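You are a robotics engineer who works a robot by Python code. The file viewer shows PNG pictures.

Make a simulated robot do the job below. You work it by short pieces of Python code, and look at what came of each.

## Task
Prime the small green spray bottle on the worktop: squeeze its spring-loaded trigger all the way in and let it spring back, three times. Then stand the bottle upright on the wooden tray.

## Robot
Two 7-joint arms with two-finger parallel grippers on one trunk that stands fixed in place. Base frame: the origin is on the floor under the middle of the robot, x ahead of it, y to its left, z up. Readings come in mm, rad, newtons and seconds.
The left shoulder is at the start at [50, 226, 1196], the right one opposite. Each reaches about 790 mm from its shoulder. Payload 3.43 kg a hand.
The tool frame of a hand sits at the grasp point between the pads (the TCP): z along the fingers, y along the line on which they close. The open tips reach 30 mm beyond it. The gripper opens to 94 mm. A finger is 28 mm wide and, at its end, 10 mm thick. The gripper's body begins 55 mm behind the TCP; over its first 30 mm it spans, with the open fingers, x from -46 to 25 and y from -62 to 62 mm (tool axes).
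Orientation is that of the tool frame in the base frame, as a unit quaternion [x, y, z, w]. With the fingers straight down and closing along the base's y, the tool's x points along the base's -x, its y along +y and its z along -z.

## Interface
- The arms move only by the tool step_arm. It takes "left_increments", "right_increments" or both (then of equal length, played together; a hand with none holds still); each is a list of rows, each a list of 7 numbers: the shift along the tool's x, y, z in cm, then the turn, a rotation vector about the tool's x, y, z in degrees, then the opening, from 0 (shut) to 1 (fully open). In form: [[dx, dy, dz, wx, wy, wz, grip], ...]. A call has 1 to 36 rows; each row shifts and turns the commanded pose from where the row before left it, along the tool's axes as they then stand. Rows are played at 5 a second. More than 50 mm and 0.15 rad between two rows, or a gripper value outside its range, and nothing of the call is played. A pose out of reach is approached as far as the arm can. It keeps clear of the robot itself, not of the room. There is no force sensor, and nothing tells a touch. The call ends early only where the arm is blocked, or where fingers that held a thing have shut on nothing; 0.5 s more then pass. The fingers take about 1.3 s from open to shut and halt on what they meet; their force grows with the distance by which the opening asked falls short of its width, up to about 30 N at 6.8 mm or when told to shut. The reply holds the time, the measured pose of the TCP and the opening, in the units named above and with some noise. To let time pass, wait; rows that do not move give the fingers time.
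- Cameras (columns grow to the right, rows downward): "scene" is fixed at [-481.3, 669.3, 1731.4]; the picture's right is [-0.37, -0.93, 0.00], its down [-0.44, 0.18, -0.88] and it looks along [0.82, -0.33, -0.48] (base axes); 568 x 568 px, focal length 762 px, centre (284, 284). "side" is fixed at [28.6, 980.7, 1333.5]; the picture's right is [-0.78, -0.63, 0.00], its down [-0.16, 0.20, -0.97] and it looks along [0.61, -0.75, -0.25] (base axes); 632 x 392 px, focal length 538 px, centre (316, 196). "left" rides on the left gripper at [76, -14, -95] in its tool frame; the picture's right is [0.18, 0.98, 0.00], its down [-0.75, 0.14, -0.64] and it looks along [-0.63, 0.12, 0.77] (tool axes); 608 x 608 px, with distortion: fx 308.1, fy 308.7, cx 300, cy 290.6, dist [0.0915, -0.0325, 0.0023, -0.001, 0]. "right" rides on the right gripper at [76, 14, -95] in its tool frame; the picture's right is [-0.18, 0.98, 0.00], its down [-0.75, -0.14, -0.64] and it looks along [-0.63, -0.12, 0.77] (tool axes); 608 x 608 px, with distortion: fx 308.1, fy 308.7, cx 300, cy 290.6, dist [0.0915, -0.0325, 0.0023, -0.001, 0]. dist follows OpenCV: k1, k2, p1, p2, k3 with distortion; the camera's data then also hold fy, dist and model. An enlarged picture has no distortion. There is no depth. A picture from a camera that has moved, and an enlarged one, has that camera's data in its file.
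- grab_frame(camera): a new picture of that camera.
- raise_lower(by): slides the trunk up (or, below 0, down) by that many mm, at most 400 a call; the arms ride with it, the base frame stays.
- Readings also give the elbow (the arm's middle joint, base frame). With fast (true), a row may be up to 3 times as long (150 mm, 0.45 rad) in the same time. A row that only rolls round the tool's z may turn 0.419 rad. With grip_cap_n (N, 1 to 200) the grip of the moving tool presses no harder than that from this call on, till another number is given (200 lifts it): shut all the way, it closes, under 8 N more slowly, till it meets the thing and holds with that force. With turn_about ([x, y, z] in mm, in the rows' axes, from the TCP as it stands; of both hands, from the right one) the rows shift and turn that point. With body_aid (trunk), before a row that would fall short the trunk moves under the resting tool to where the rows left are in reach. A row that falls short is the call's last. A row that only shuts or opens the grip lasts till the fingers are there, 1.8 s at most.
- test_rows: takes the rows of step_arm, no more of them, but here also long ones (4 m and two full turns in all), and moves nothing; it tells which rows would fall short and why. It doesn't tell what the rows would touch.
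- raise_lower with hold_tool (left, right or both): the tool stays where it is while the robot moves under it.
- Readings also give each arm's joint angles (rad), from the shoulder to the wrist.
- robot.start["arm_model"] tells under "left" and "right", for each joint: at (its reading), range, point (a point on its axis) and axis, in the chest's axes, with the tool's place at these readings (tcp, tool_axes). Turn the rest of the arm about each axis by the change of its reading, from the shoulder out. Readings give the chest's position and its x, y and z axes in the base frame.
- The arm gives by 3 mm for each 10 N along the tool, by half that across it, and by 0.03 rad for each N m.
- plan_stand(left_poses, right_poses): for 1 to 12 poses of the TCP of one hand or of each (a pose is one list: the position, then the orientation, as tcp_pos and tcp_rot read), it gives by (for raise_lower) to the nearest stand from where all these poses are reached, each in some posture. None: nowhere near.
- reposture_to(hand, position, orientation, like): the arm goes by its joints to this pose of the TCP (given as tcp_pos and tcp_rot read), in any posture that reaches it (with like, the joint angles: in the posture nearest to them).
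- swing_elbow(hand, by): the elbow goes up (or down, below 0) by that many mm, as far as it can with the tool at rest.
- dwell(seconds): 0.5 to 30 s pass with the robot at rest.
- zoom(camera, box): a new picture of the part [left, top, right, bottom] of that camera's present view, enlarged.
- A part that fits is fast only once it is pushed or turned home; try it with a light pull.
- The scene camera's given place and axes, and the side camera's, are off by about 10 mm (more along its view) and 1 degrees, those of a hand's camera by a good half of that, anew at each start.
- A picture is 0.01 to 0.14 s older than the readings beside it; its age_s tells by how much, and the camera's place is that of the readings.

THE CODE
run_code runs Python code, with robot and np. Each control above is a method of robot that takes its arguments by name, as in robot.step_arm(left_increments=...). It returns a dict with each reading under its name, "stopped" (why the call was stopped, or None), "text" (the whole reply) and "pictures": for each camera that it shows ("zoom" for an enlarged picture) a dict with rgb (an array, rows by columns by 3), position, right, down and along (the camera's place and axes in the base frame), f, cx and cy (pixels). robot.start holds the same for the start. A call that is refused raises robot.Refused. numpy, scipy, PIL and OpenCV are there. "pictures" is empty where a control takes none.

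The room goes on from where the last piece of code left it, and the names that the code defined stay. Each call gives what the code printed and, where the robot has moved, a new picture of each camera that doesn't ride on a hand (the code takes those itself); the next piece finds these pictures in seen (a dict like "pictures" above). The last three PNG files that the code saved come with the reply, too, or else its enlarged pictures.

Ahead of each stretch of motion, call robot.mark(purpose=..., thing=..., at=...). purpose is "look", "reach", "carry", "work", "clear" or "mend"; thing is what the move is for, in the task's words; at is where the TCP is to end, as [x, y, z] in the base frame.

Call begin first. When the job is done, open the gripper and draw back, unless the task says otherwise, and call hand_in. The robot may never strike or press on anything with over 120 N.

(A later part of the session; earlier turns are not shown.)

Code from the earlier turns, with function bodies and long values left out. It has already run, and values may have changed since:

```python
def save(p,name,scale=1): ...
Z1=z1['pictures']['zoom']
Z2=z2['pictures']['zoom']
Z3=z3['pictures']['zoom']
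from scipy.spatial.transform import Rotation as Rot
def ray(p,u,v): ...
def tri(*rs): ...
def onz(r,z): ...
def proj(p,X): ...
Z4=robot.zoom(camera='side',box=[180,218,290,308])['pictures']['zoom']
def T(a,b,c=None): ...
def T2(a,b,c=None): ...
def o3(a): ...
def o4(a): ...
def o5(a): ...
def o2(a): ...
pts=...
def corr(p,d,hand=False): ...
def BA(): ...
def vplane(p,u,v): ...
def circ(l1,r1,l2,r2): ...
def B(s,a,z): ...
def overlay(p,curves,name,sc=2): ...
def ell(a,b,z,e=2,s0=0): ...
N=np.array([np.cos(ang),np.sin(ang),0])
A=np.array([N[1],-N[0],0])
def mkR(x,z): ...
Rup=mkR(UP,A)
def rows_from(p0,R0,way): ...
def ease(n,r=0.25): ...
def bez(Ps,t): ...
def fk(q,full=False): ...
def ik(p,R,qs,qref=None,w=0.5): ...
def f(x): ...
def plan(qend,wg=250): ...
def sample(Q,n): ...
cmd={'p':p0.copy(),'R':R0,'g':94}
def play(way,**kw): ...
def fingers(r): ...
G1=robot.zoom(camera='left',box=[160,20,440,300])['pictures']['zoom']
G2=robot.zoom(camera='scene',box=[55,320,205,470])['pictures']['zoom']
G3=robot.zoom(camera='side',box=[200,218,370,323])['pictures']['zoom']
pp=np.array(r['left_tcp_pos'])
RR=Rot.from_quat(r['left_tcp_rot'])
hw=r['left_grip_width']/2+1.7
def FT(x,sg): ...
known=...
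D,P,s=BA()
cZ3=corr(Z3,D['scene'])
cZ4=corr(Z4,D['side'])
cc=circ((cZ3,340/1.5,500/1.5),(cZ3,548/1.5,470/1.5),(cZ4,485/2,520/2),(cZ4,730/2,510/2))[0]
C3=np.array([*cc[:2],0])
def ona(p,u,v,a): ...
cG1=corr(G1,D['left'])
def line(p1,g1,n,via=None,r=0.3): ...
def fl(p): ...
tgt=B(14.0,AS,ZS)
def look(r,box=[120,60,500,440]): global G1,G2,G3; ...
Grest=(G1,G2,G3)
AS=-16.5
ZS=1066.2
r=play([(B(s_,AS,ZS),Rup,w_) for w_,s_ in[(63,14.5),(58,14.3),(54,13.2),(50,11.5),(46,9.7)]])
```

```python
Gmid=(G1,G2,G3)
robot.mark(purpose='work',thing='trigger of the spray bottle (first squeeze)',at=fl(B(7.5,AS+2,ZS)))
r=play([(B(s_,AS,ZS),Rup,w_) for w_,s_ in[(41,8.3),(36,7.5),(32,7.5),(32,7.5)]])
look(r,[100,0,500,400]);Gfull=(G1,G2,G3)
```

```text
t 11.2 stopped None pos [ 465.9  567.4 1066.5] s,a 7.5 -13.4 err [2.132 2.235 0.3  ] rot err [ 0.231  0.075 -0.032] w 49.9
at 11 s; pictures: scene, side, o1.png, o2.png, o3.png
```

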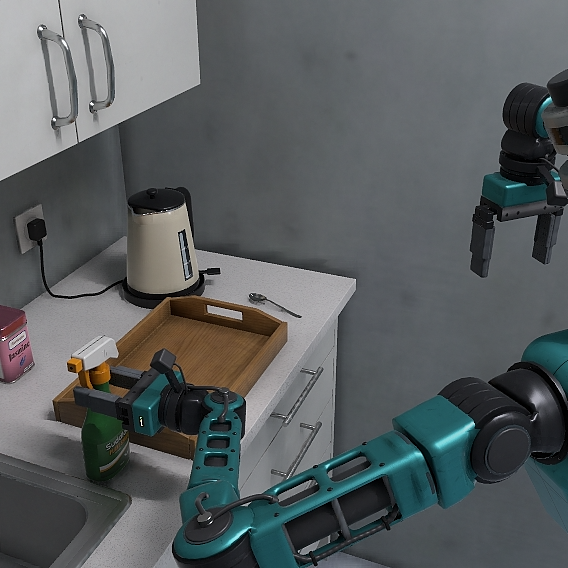

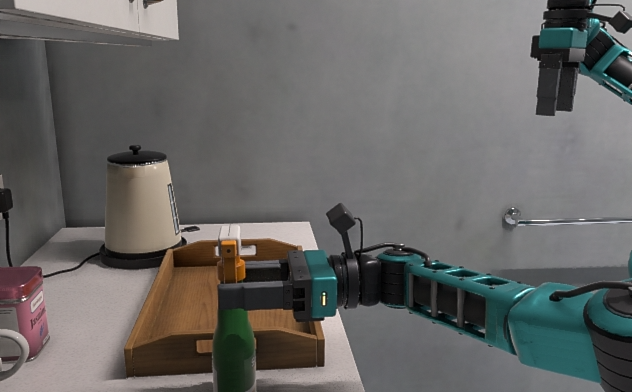

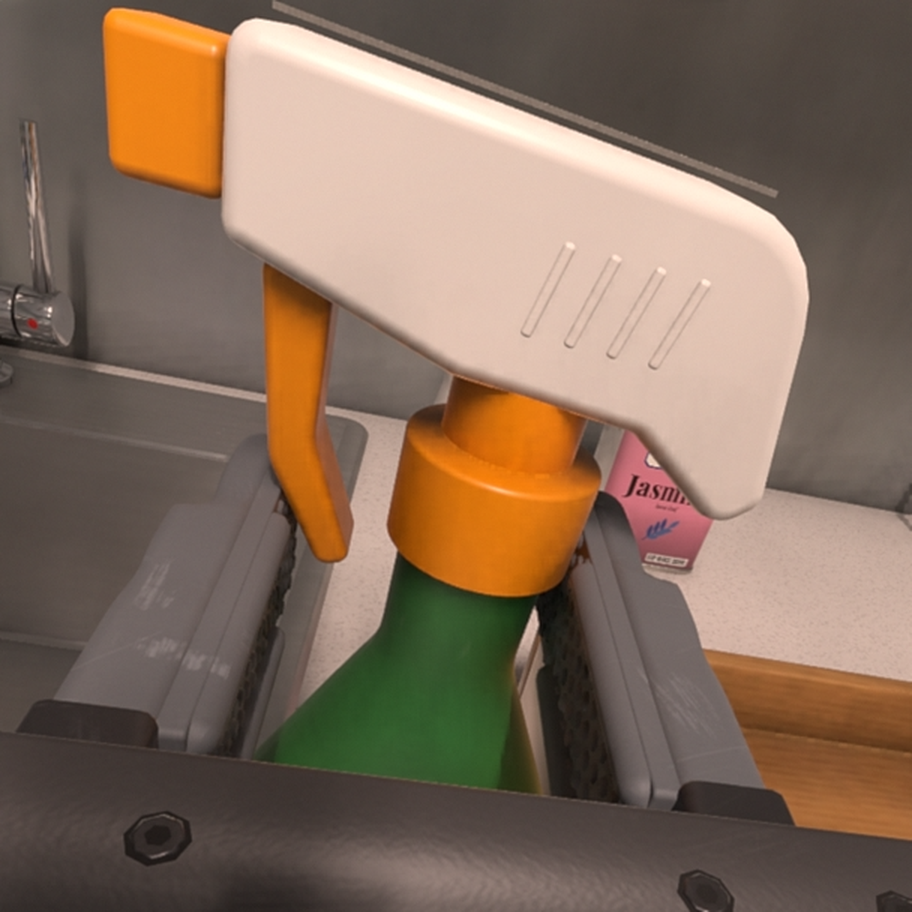

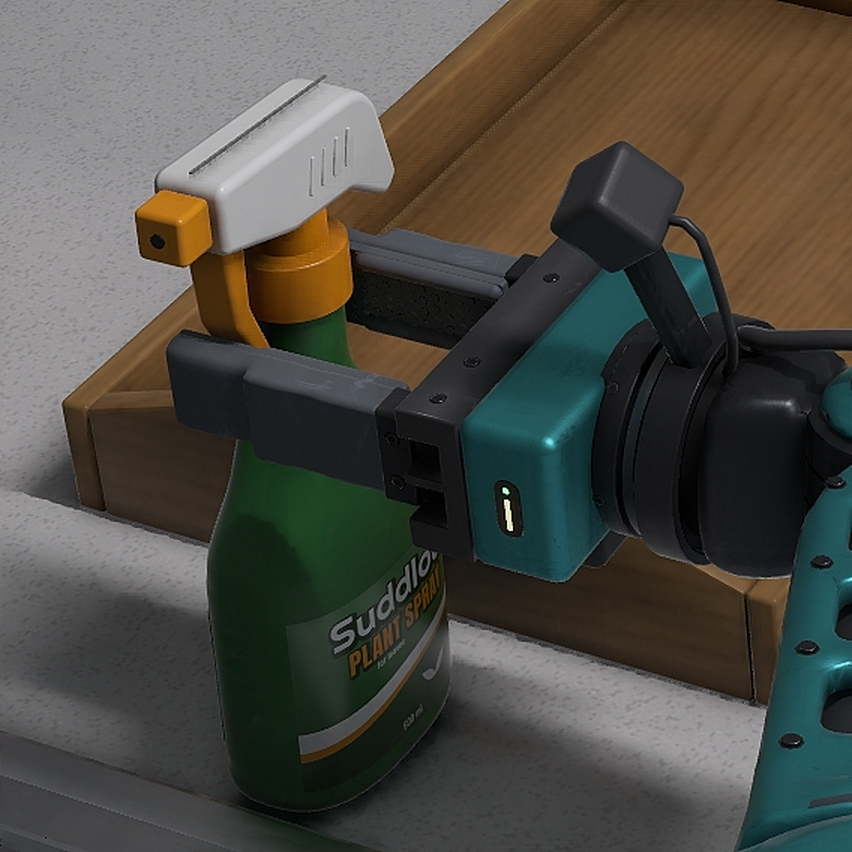

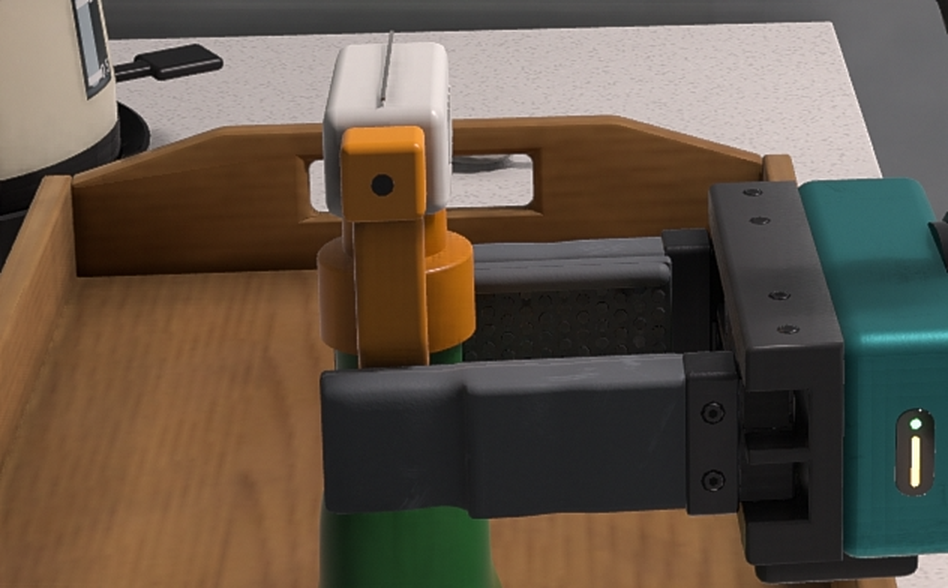

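```python
def prof(G,d,a0):
    c=corr(G,D['left']);o={k:ona(c,u/1.5,v/1.5,a+a0) for k,(u,v,a) in d.items()}
    an=lambda a,b:np.degrees(np.arctan2(*(o[b]-o[a])[::-1]))
    print({k:v.round(1) for k,v in o.items()});print('ridge',an('rb','rf'),'trigger',an('top','tip'),'rel',an('top','tip')-an('rb','rf'))
prof(Grest[0],dict(rf=(306,48,0),rb=(803,196,0),top=(294,291,-6),bend=(250,442,-6),tip=(265,562,-6)),0)
prof(Gmid[0],dict(rf=(270,9,0),rb=(773,191,0),top=(262,267,-6),bend=(268,445,-6),tip=(317,560,-6)),1.5)
prof(Gfull[0],dict(rf=(274,4,0),rb=(777,193,0),top=(263,264,-6),bend=(268,443,-6),tip=(316,558,-6)),1.5)
```

```text
{'rf': array([  41.3, 1136.7]), 'rb': array([ -25.1, 1133.5]), 'top': array([  40.6, 1110.9]), 'bend': array([  46.5, 1087.8]), 'tip': array([  43.8, 1066. ])}
ridge 2.8220881398637974 trigger -85.95761120977033 rel -88.77969934963413
{'rf': array([  41.2, 1139. ]), 'rb': array([ -24.8, 1133.4]), 'top': array([  40.2, 1112.8]), 'bend': array([  38.7, 1087.8]), 'tip': array([  29.8, 1068.3])}
ridge 4.879152898005617 trigger -103.19383352849216 rel -108.07298642649778
{'rf': array([  37.3, 1140.3]), 'rb': array([ -28.2, 1133.7]), 'top': array([  36.9, 1114.2]), 'bend': array([  35.7, 1089.3]), 'tip': array([  27.1, 1069.9])}
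ridge 5.727311179531938 trigger -102.4312678886058 rel -108.15857906813774
at 11 s; pictures: none, as the robot has not moved
```

```python
robot.mark(purpose='work',thing='trigger of the spray bottle (let it spring back)',at=fl(B(17.5,AS+2,ZS)))
r=play([(B(s_,AS,ZS),Rup,w_) for w_,s_ in[(42,9),(49,10.5)]])
Gh=robot.zoom(camera='left',box=[100,0,500,400])['pictures']['zoom']
r=play([(B(s_,AS,ZS),Rup,w_) for w_,s_ in[(53,12.5),(57,14.5),(61,16),(65,17),(70,17.5)]])
look(r,[100,0,500,400]);save(Gh,'o3.png',1.5)
```

```text
t 12.3 stopped None pos [ 464.1  568.1 1066.8] s,a 9.3 -14.2 err [2.487 0.848 0.6  ] rot err [ 0.157  0.256 -0.02 ] w 50.6
t 13.5 stopped None pos [ 459.1  574.7 1067.5] s,a 17.5 -12.9 err [2.514 2.576 1.3  ] rot err [-0.024  0.095  0.224] w 70.0
at 14 s; pictures: scene, side, o1.png, o2.png, o3.png
```

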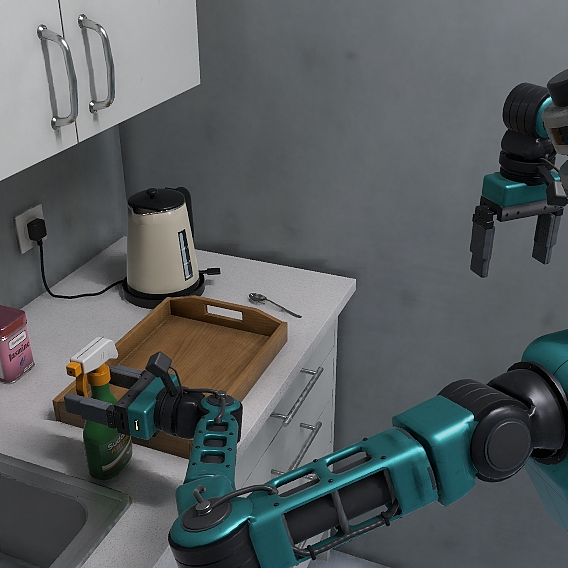

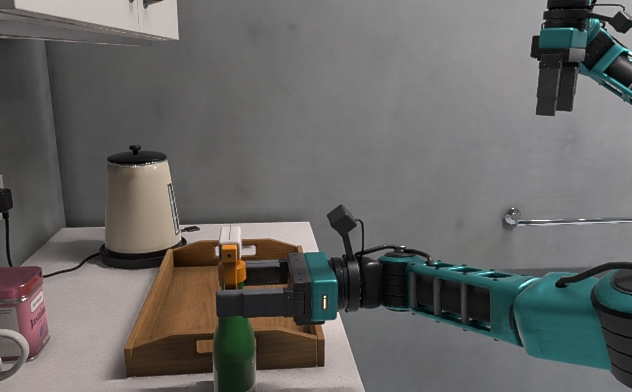

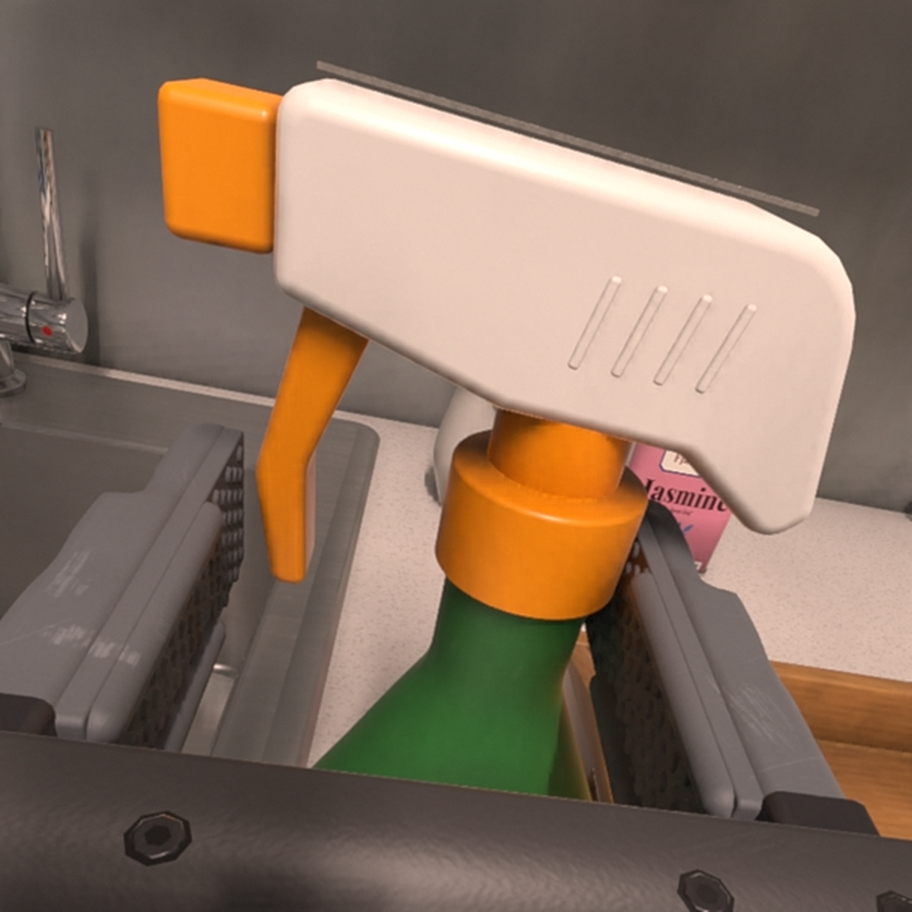

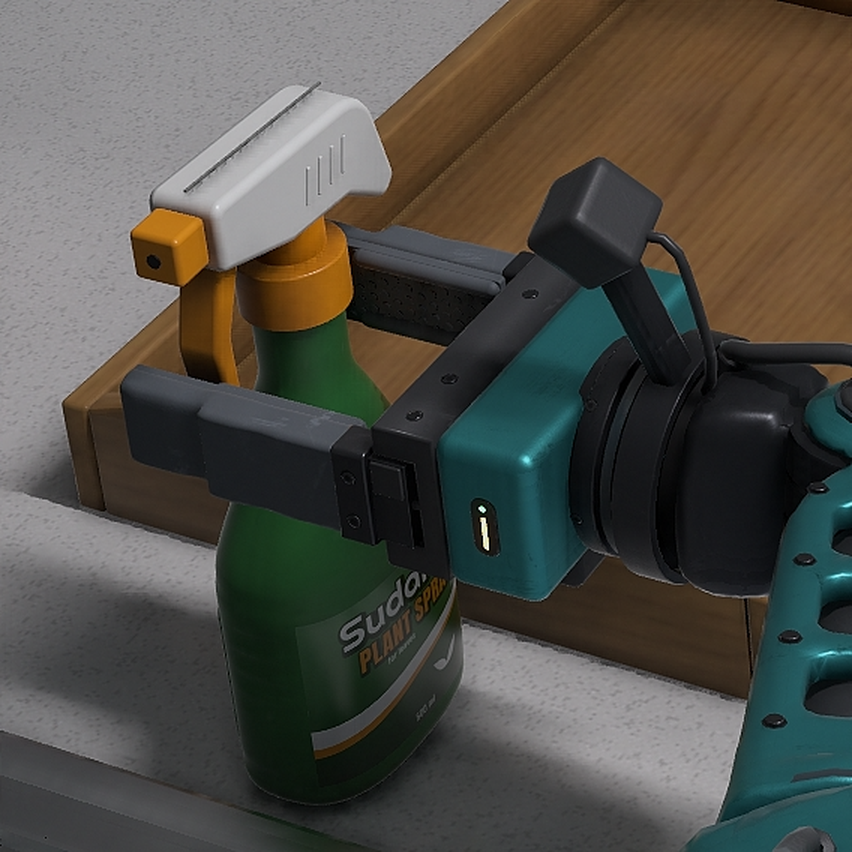

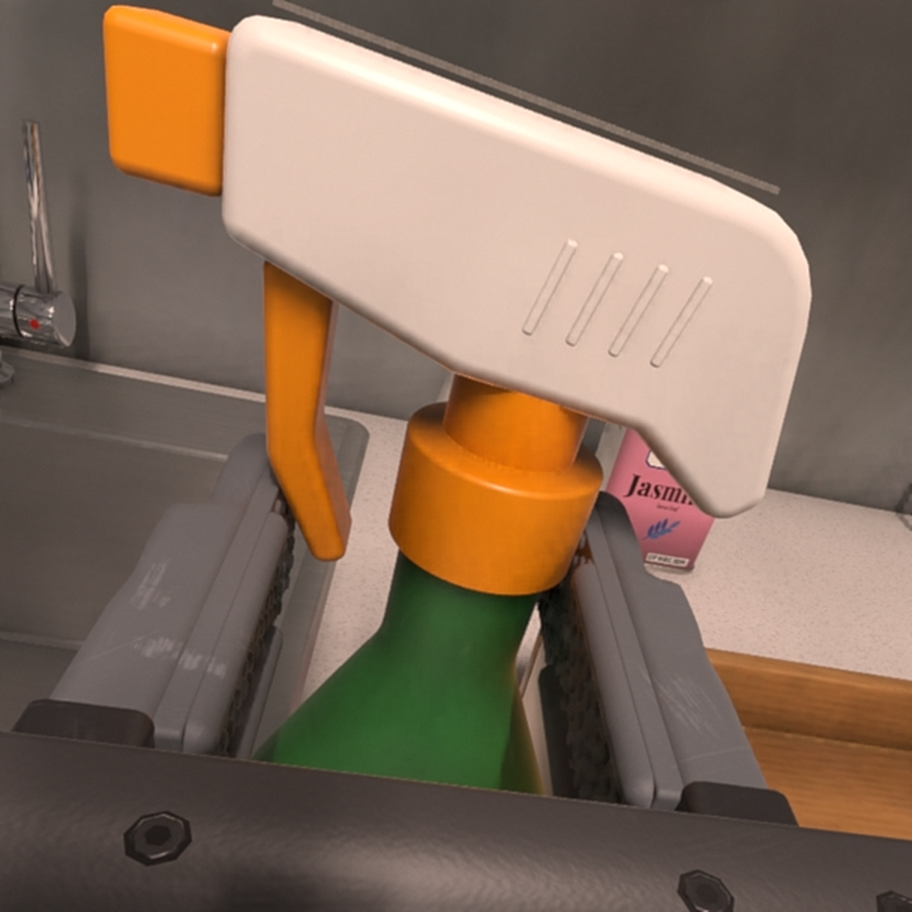

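```python
def stroke(name,s0=1.0):
    robot.mark(purpose='work',thing='trigger of the spray bottle (%s squeeze)'%name,at=fl(B(9.8+s0,AS+2,ZS)))
    r=play([(B(s_+s0,AS,ZS),Rup,w_) for w_,s_ in[(63,14.8),(58,14.3),(54,13.2),(50,11.5),(45,10),(38,9.8),(34,9.8),(34,9.8)]])
    Gi=robot.zoom(camera='left',box=[100,0,500,400])['pictures']['zoom']
    robot.mark(purpose='work',thing='trigger of the spray bottle (let it spring back)',at=fl(B(15+s0,AS+2,ZS)))
    r=play([(B(s_+s0,AS,ZS),Rup,w_) for w_,s_ in[(42,9.8),(49,10),(53,11.8),(57,13.8),(61,14.8),(65,15),(68,15)]])
    look(r,[100,0,500,400]);save(Gi,'o3.png',1.5);return r
r=stroke('second')
```

```text
t 15.8 stopped None pos [ 463.1  570.1 1067.3] s,a 11.4 -13.4 err [1.702 2.639 1.1  ] rot err [ 0.231  0.247 -0.456] w 50.7
t 17.5 stopped None pos [ 458.2  573.9 1068.2] s,a 17.6 -14.1 err [0.536 2.82  2.   ] rot err [ 0.05   0.149 -0.063] w 67.9
at 17 s; pictures: scene, side, o1.png, o2.png, o3.png
```

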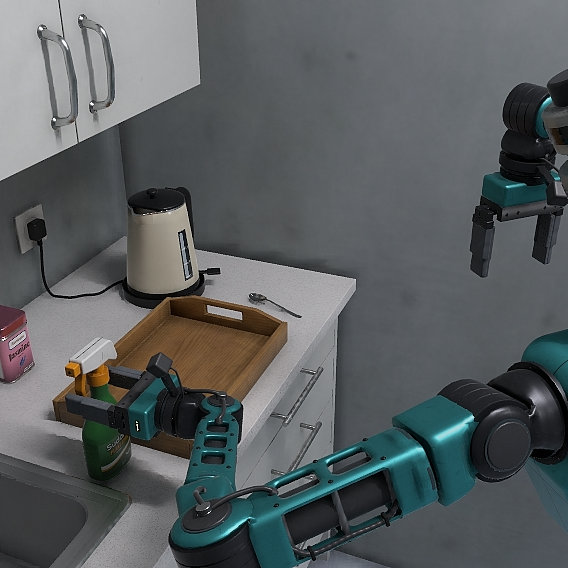

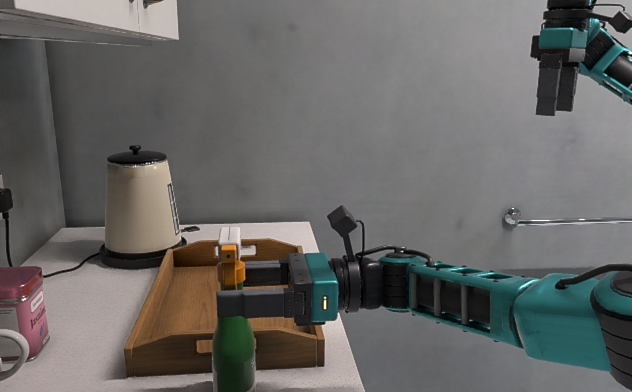

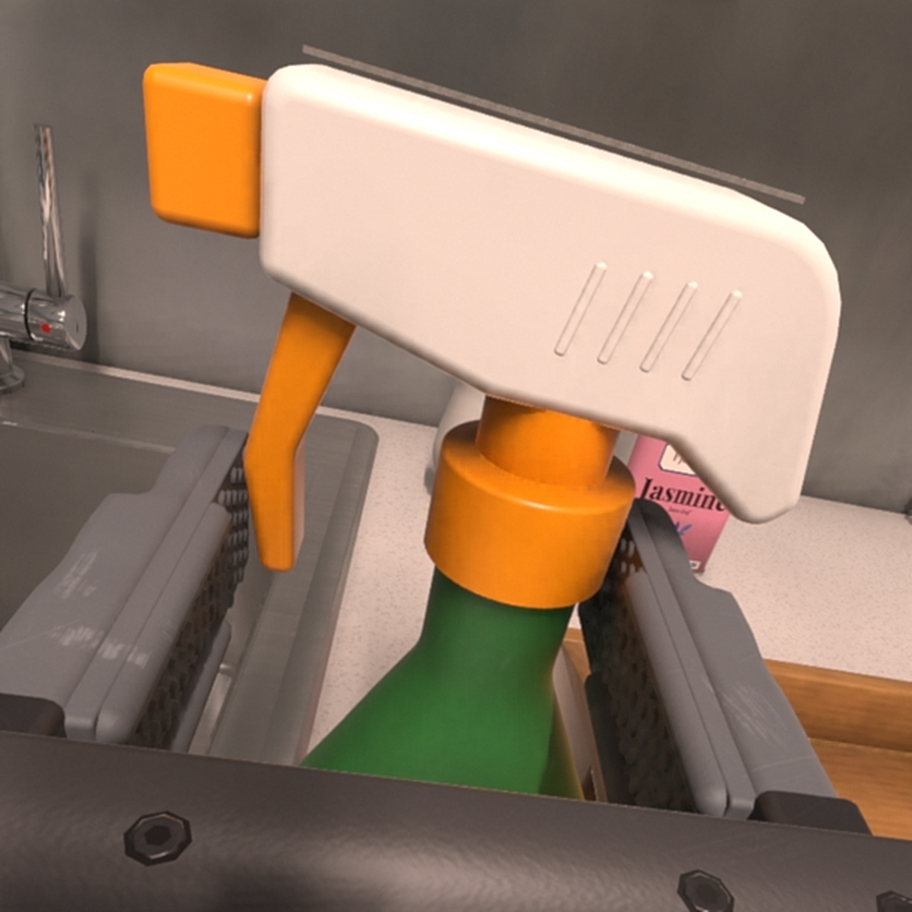

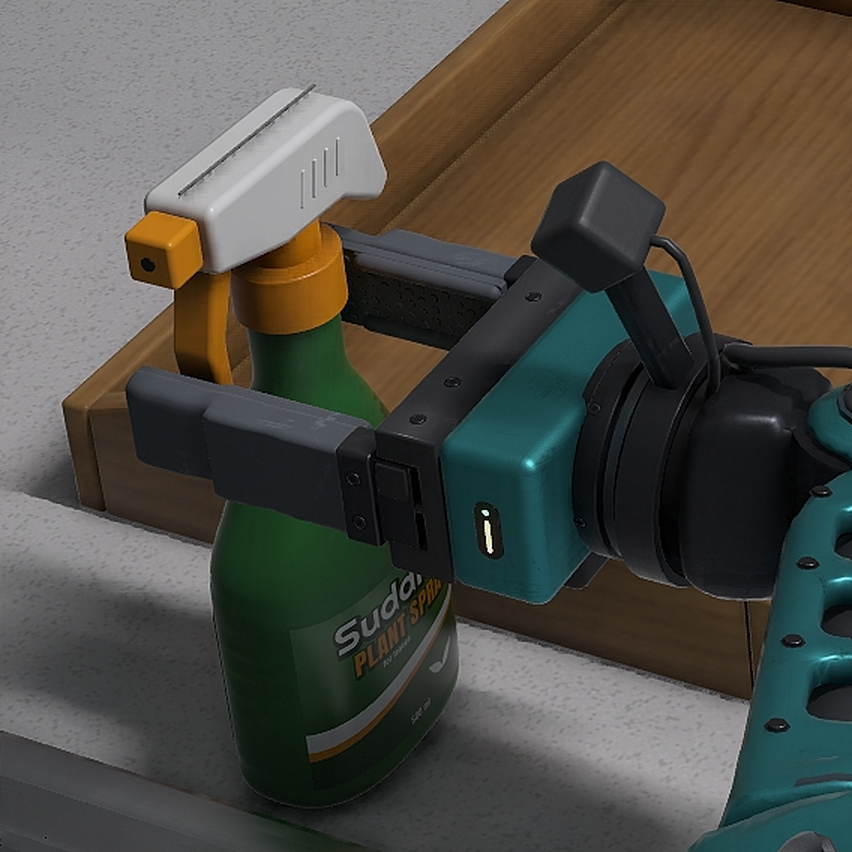

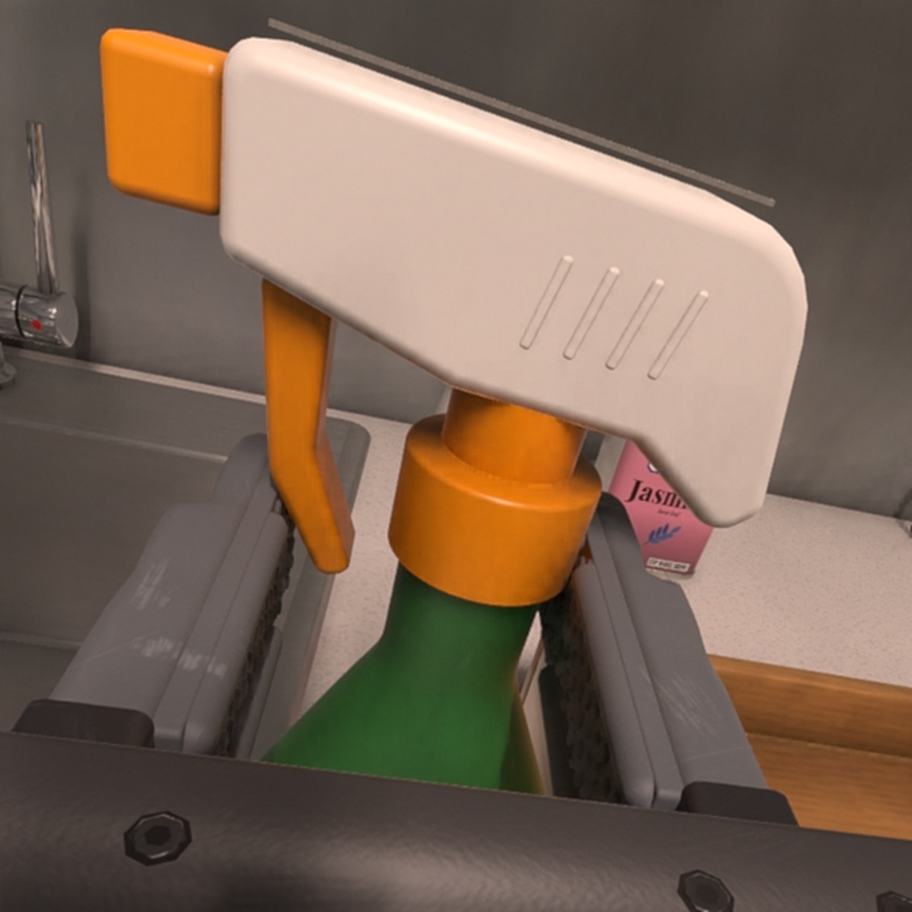

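```python
r=stroke('third',2.0)
```

```text
t 20.4 stopped None pos [ 462.9  572.1 1066.3] s,a 12.9 -12.1 err [2.22  3.943 0.1  ] rot err [ 0.125 -0.032 -0.075] w 50.0
t 23.2 stopped None pos [ 458.4  573.5 1068. ] s,a 17.2 -14.2 err [1.454 1.724 1.8  ] rot err [-0.056 -0.192  0.169] w 68.3
at 23 s; pictures: scene, side, o1.png, o2.png, o3.png
```

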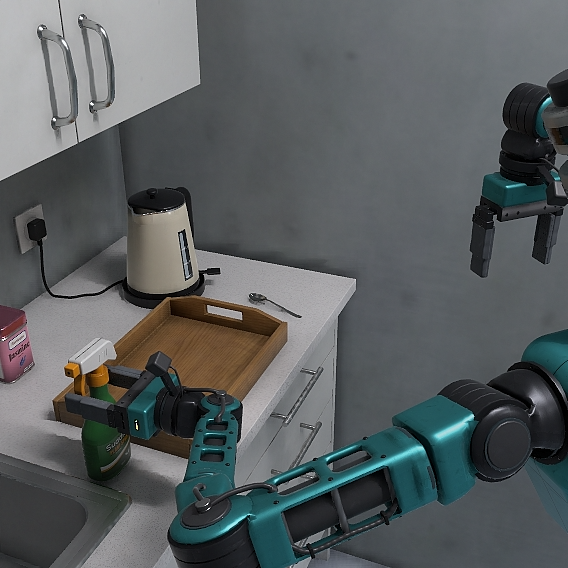

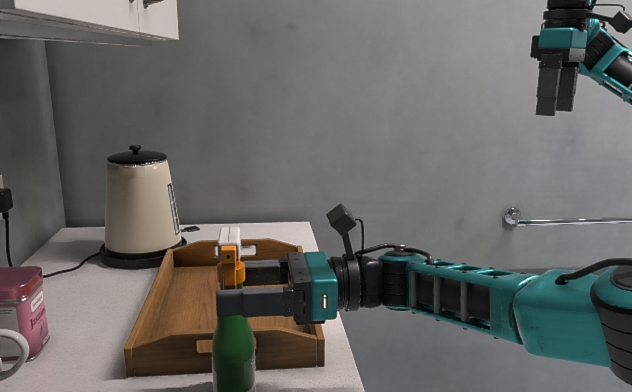

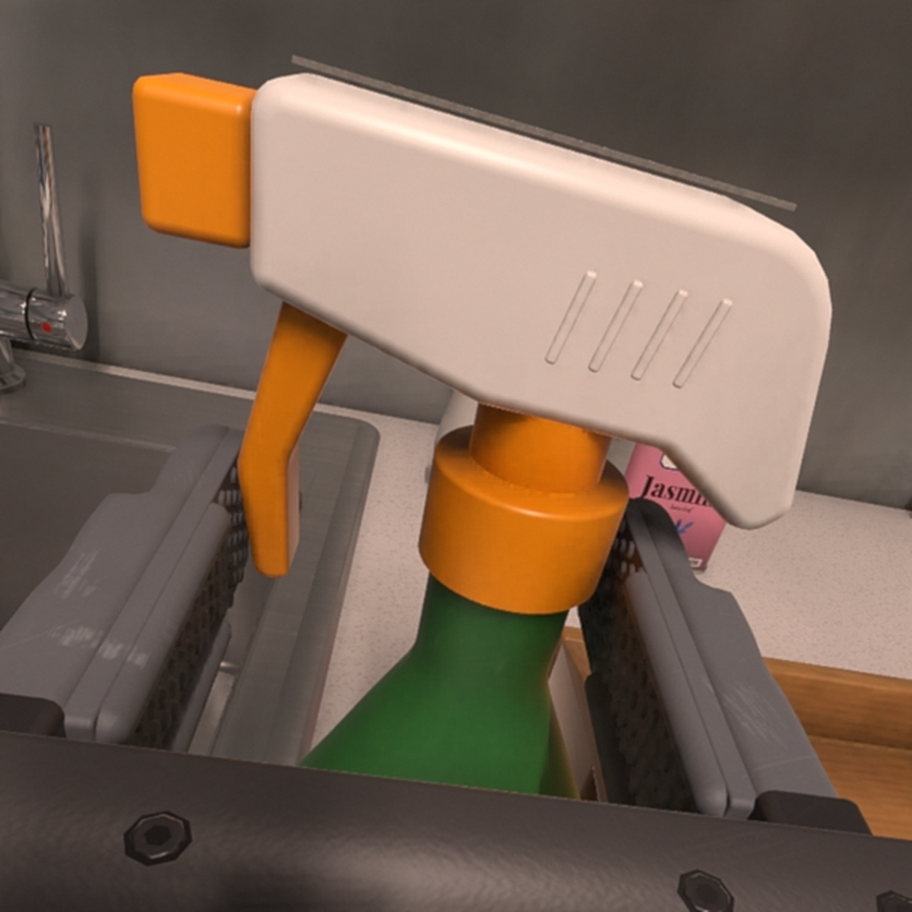

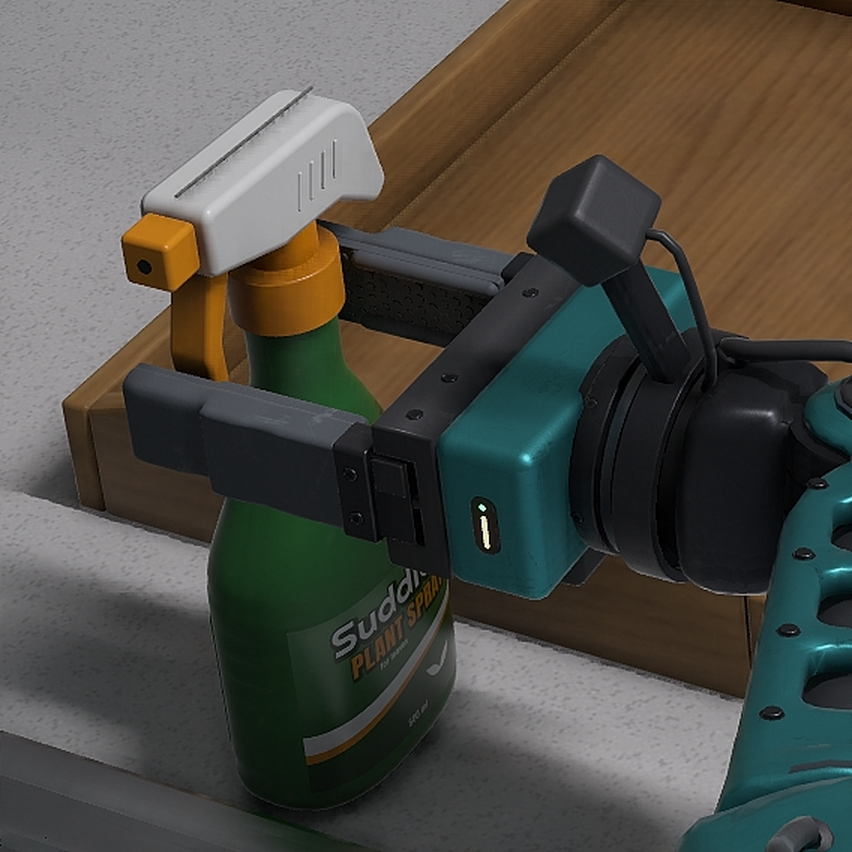

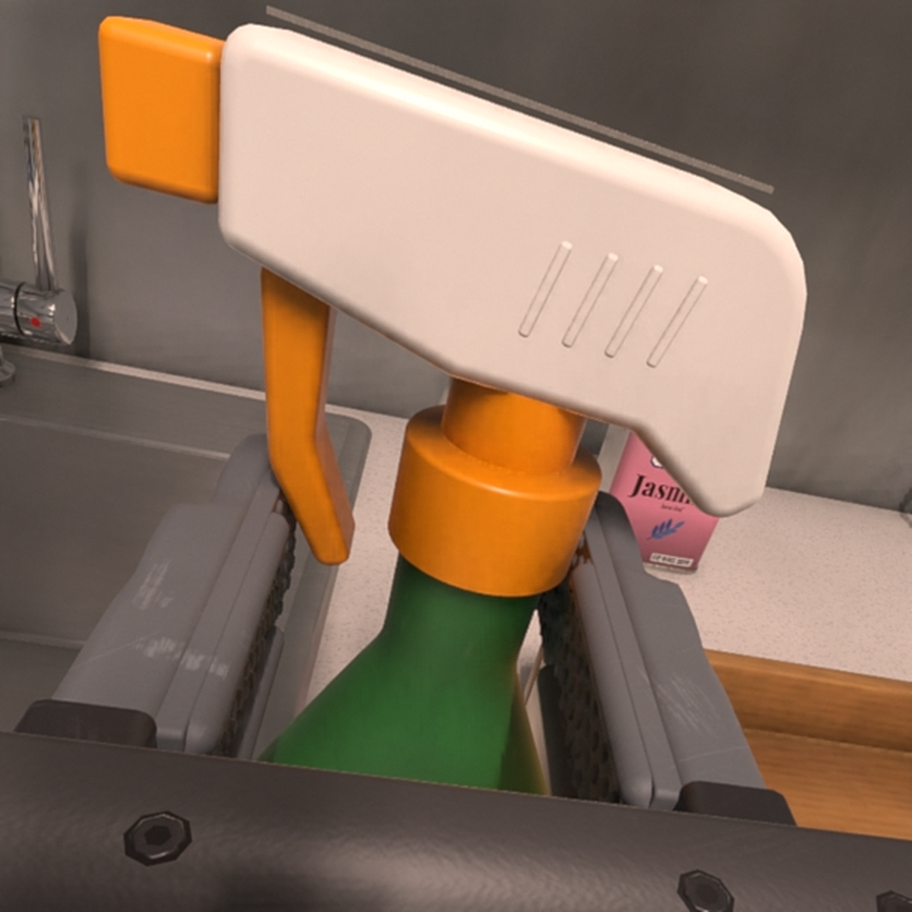

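```python
def darkdot(G,u,v,h=11):
    im=np.asarray(G['rgb']).astype(float)[int(v)-h:int(v)+h,int(u)-h:int(u)+h,0];m=im<(im.min()+np.median(im))/2
    y,x=np.nonzero(m);return int(u)-h+x.mean()+.5,int(v)-h+y.mean()+.5
def hole(Ga,ua,Gb,ub):
    a=darkdot(Ga,*ua,9);b=darkdot(Gb,*ub,16);X,e=tri(ray(corr(Ga,D['scene']),*a),ray(corr(Gb,D['side']),*b));print(a,b,X,e,(X-C3)@N,(X-C3)@A);return X
h0=hole(Grest[1],(157/1.5,261/1.5),Grest[2],(388/1.5,210/1.5))
h1=hole(G2,(144/1.5,267/1.5),G3,(380/1.5,216/1.5))
prof(G1,dict(rf=(293,59,0),rb=(795,207,0),top=(283,302,-6),bend=(238,460,-6),tip=(257,572,-6),tipb=(287,575,-6),bendb=(287,462,-6),cf=(420,535,0),cb=(628,497,0),tail=(757,529,-10)),(h1-h0)@A)
```

```text
(np.float64(104.34615384615384), np.float64(174.23846153846154)) (np.float64(258.94767441860466), np.float64(140.59883720930233)) [ 438.506  612.299 1124.488] [0.1, 0.1] 58.44273526491103 -0.232010110335336
(np.float64(96.28461538461539), np.float64(178.14615384615385)) (np.float64(253.75443786982248), np.float64(145.1508875739645)) [ 436.875  615.79  1124.534] [0.0, 0.0] 62.04277596598309 1.1405011330339487
{'rf': array([  44.3, 1136.1]), 'rb': array([ -21.7, 1132.8]), 'top': array([  43.7, 1110.4]), 'bend': array([  49.9, 1086.1]), 'tip': array([  46.8, 1065.5]), 'tipb': array([  41.6, 1065.8]), 'bendb': array([  42.3, 1087.1]), 'cf': array([  19.7, 1074.4]), 'cb': array([ -14. , 1088.2]), 'tail': array([ -32.6, 1091.3])}
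ridge 2.8548076216091007 trigger -86.01119727347995 rel -88.86600489508905
at 23 s; pictures: none, as the robot has not moved
```

```python
cmd['p']=cmd['p']+0.2*N+2.8*A+[0,0,1.0]
ZG=1073
robot.mark(purpose='reach',thing='collar of the small green spray bottle',at=fl(B(3.5,-16,ZG)))
W=[(17.5,-21,1067.5,68),(17.5,-34,1068.5,68),(16,-45,1070,66),(10,-50,1071.5,54),(5,-50,1072.5,44),(3.5,-47,ZG,41),(3.5,-42,ZG,41),(3.5,-32,ZG,41),(3.5,-22,ZG,41),(3.5,-16,ZG,41)]
r=play([(B(s_,a_,z_),Rup,w_) for s_,a_,z_,w_ in W])
look(r,[100,0,500,400])
```

```text
t 25.5 stopped None pos [ 467.8  563.5 1073.4] s,a 3.4 -14.9 err [0.812 0.76  0.4  ] rot err [-0.024  0.181  0.011] w 41.5
at 25 s; pictures: scene, side, o1.png, o2.png, o3.png
```

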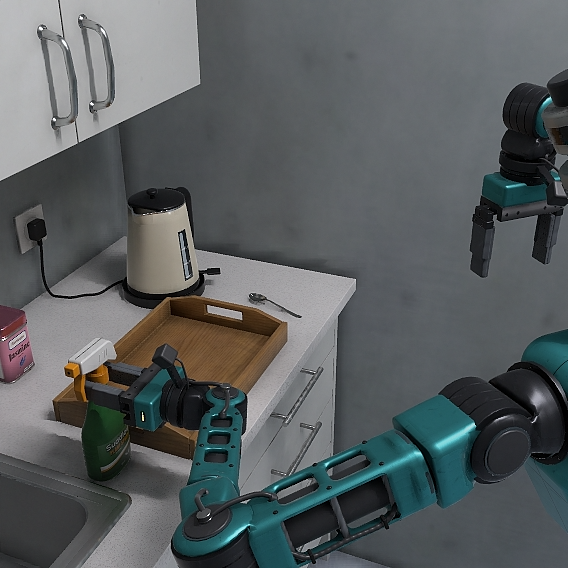

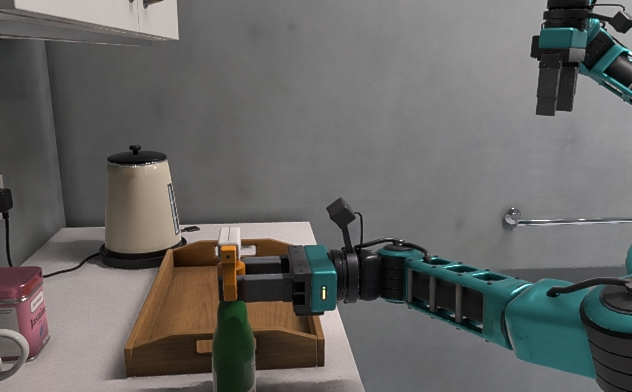

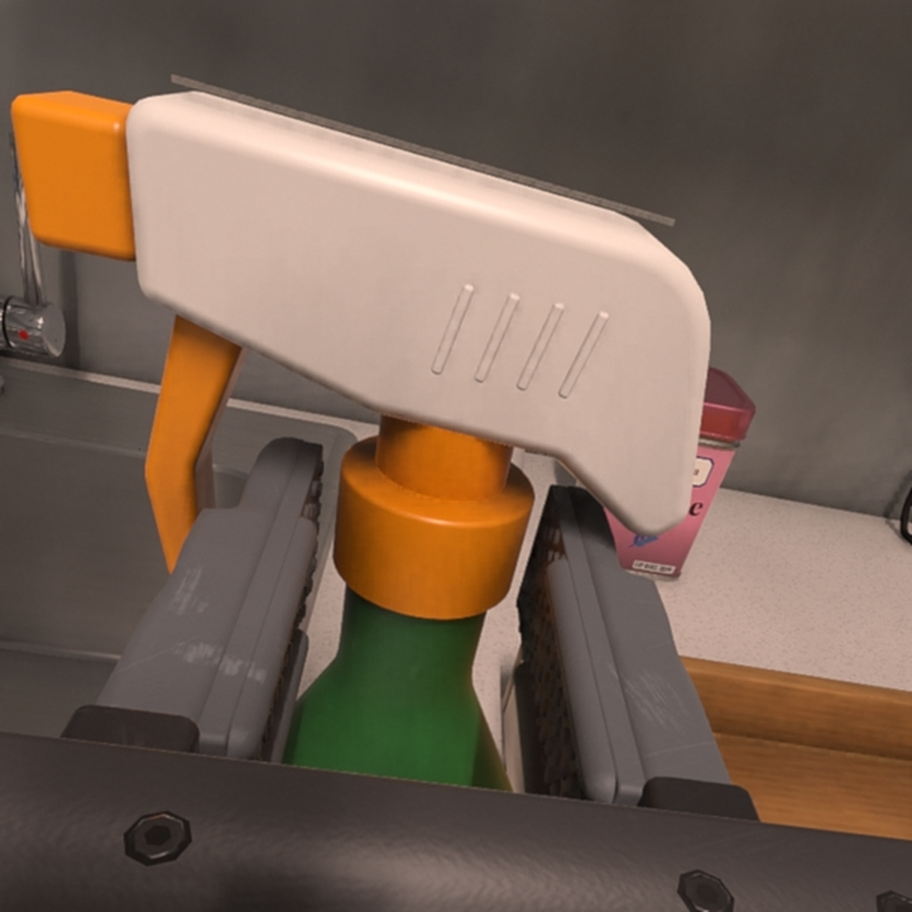

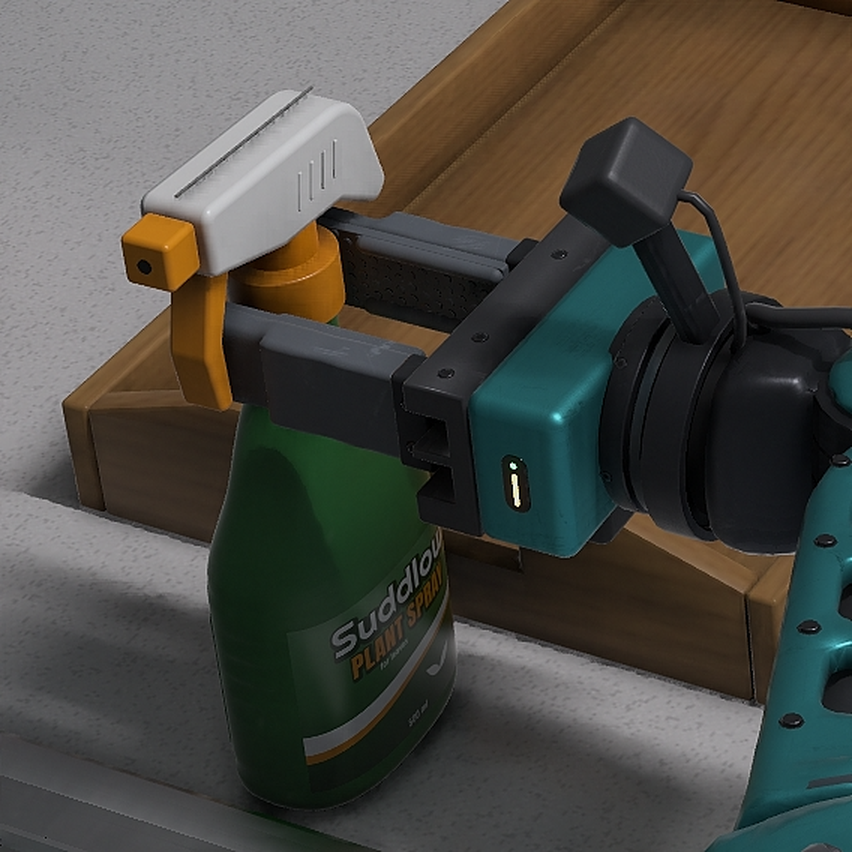

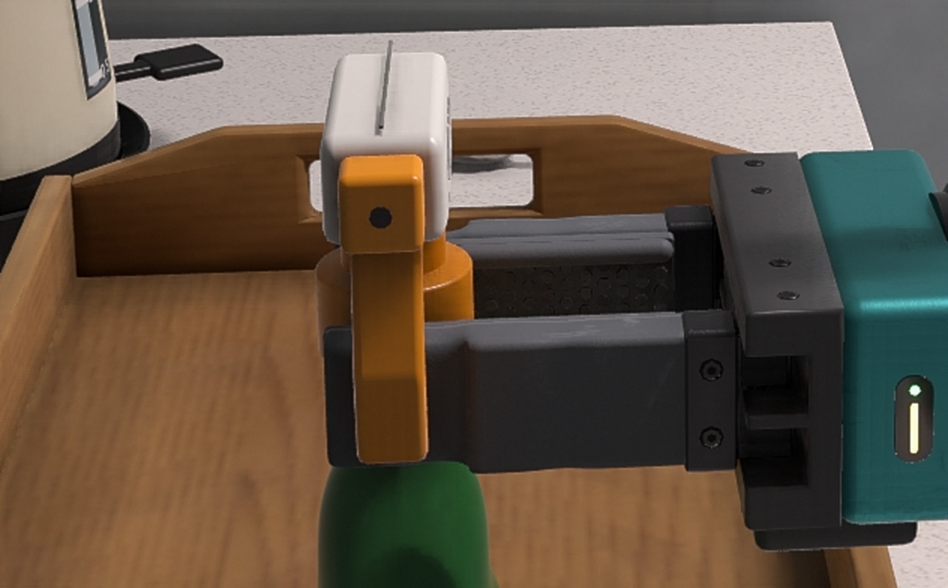

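```python
print('tray handle top',tri(ray(corr(Z1,D['scene']),870/2,650/2),ray(corr(Z2,D['side']),797/2,508/2)))
robot.mark(purpose='reach',thing='collar of the small green spray bottle',at=fl(cmd['p']))
r=play([(cmd['p'],Rup,0)])
if 26<r['left_grip_width']<36:
    robot.mark(purpose='carry',thing='small green spray bottle',at=fl(B(3.5,-16,ZG+82)))
    r=play(line(B(3.5,-16,ZG+82),0,6))
look(r,[100,0,500,400])
```

```text
tray handle top (array([485.741, 487.794, 973.555]), [0.5, 0.5])
t 26.2 stopped None pos [ 467.6  563.8 1073.5] s,a 3.8 -14.8 err [0.612 1.06  0.5  ] rot err [-0.024  0.33  -0.052] w 32.6
t 27.9 stopped None pos [ 467.6  564.8 1155. ] s,a 4.5 -14.1 err [0.612 2.06  0.   ] rot err [-0.056  0.106  0.043] w 32.6
at 28 s; pictures: scene, side, o1.png, o2.png, o3.png
```

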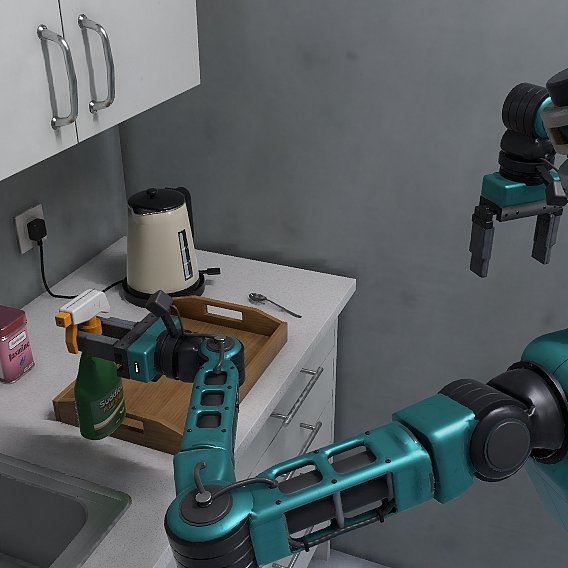

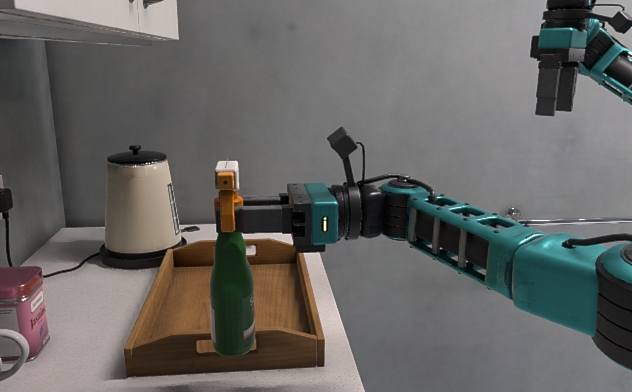

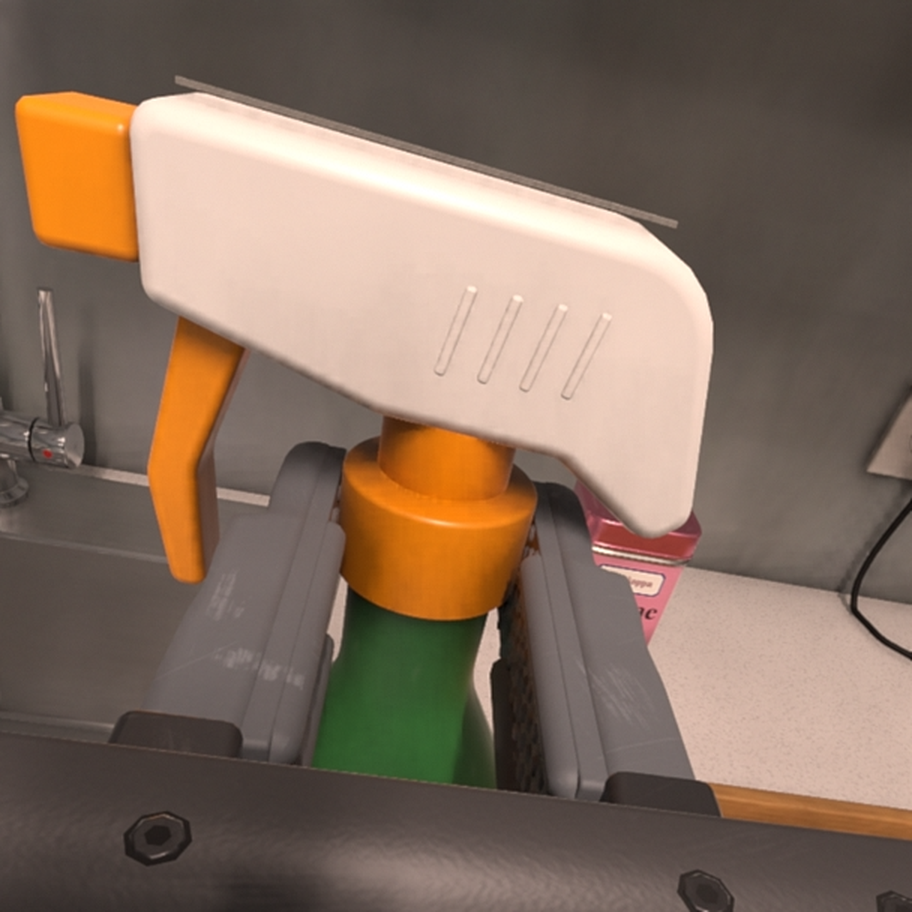

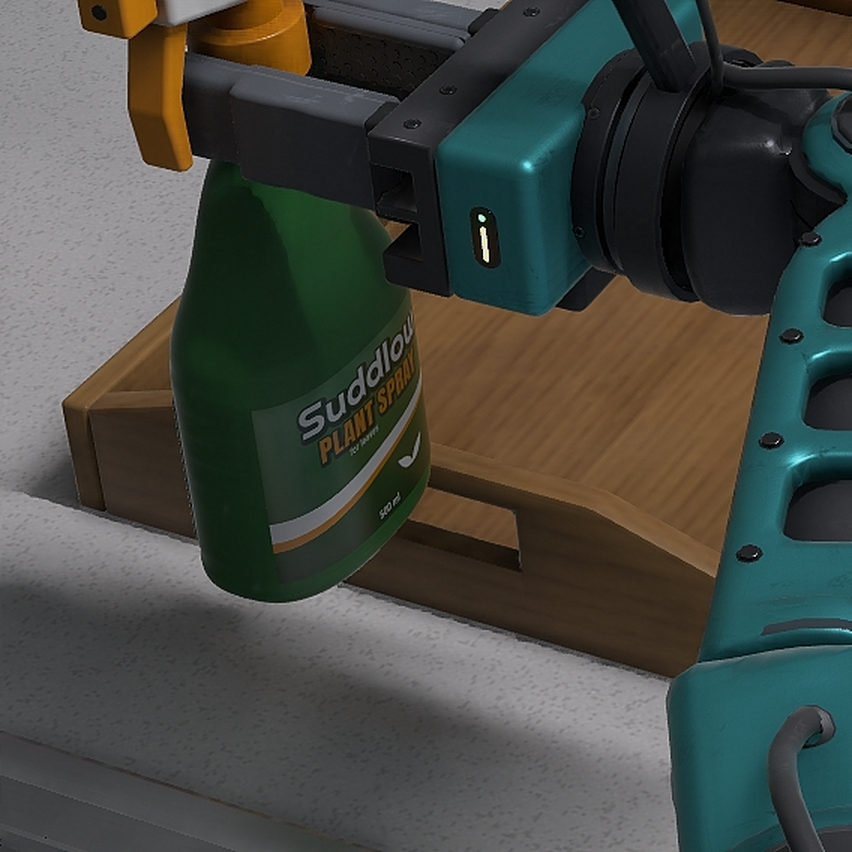

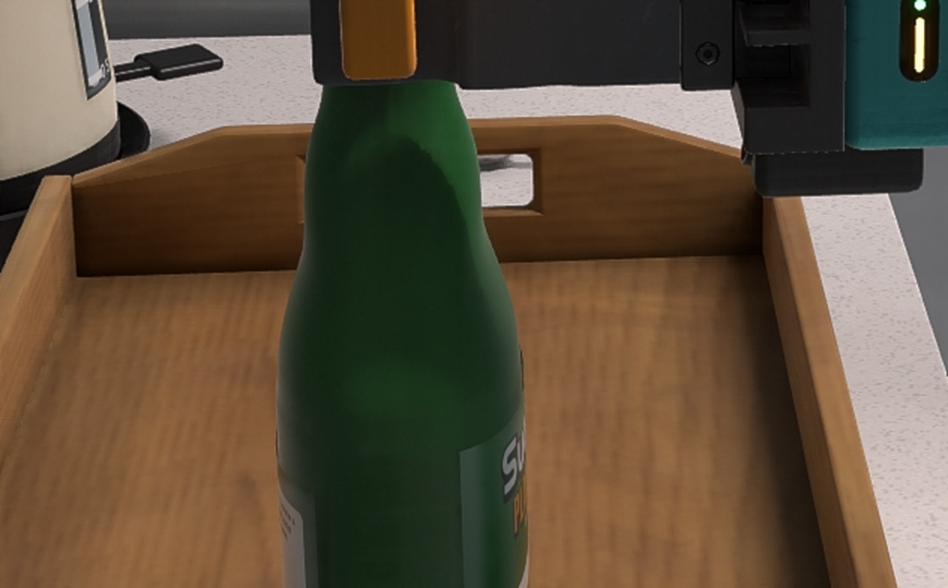

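```python
ST=-215;AT=-8;ZT=ZG+8.2
way=line(B(ST,AT,ZT+5),0,13,via=[B(-110,-12,1172),B(ST,AT,1190)],r=0.3)+[(B(ST,AT,ZT+2),Rup,0),(B(ST,AT,ZT),Rup,0)]
print([(round((p-C3)@N),round(p[2]-ZG+912.7)) for p,_,_ in way])
t=robot.test_rows(left_increments=rows_from(cmd['p'],cmd['R'],way+[(B(ST,-130,ZT+10),Rup,41)]))['text'];print(t)
if t.startswith('every'):
    robot.mark(purpose='carry',thing='small green spray bottle onto the wooden tray',at=fl(way[-1][0]))
    r=play(way)
def look2():
    global G1,G2,G3
    G1=robot.zoom(camera='left',box=[100,0,500,400])['pictures']['zoom']
    G2=robot.zoom(camera='scene',box=[90,235,270,415])['pictures']['zoom']
    G3=robot.zoom(camera='side',box=[110,170,400,350])['pictures']['zoom']
    save(G1,'o1.png',1.5);save(G2,'o2.png',1.5);save(G3,'o3.png',1.5)
look2()
```

```text
[(-1, 995), (-16, 998), (-39, 1001), (-71, 1005), (-104, 1008), (-134, 1007), (-161, 1003), (-183, 994), (-200, 979), (-210, 960), (-214, 942), (-215, 930), (-215, 926), (-215, 923), (-215, 921)]
every row is in reach
t 31.6 stopped None pos [ 628.6  416.5 1081.3] s,a -214.3 -8.6 err [-0.866  0.072  0.1  ] rot err [-0.056  0.255 -0.02 ] w 32.6
at 32 s; pictures: scene, side, o1.png, o2.png, o3.png
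```

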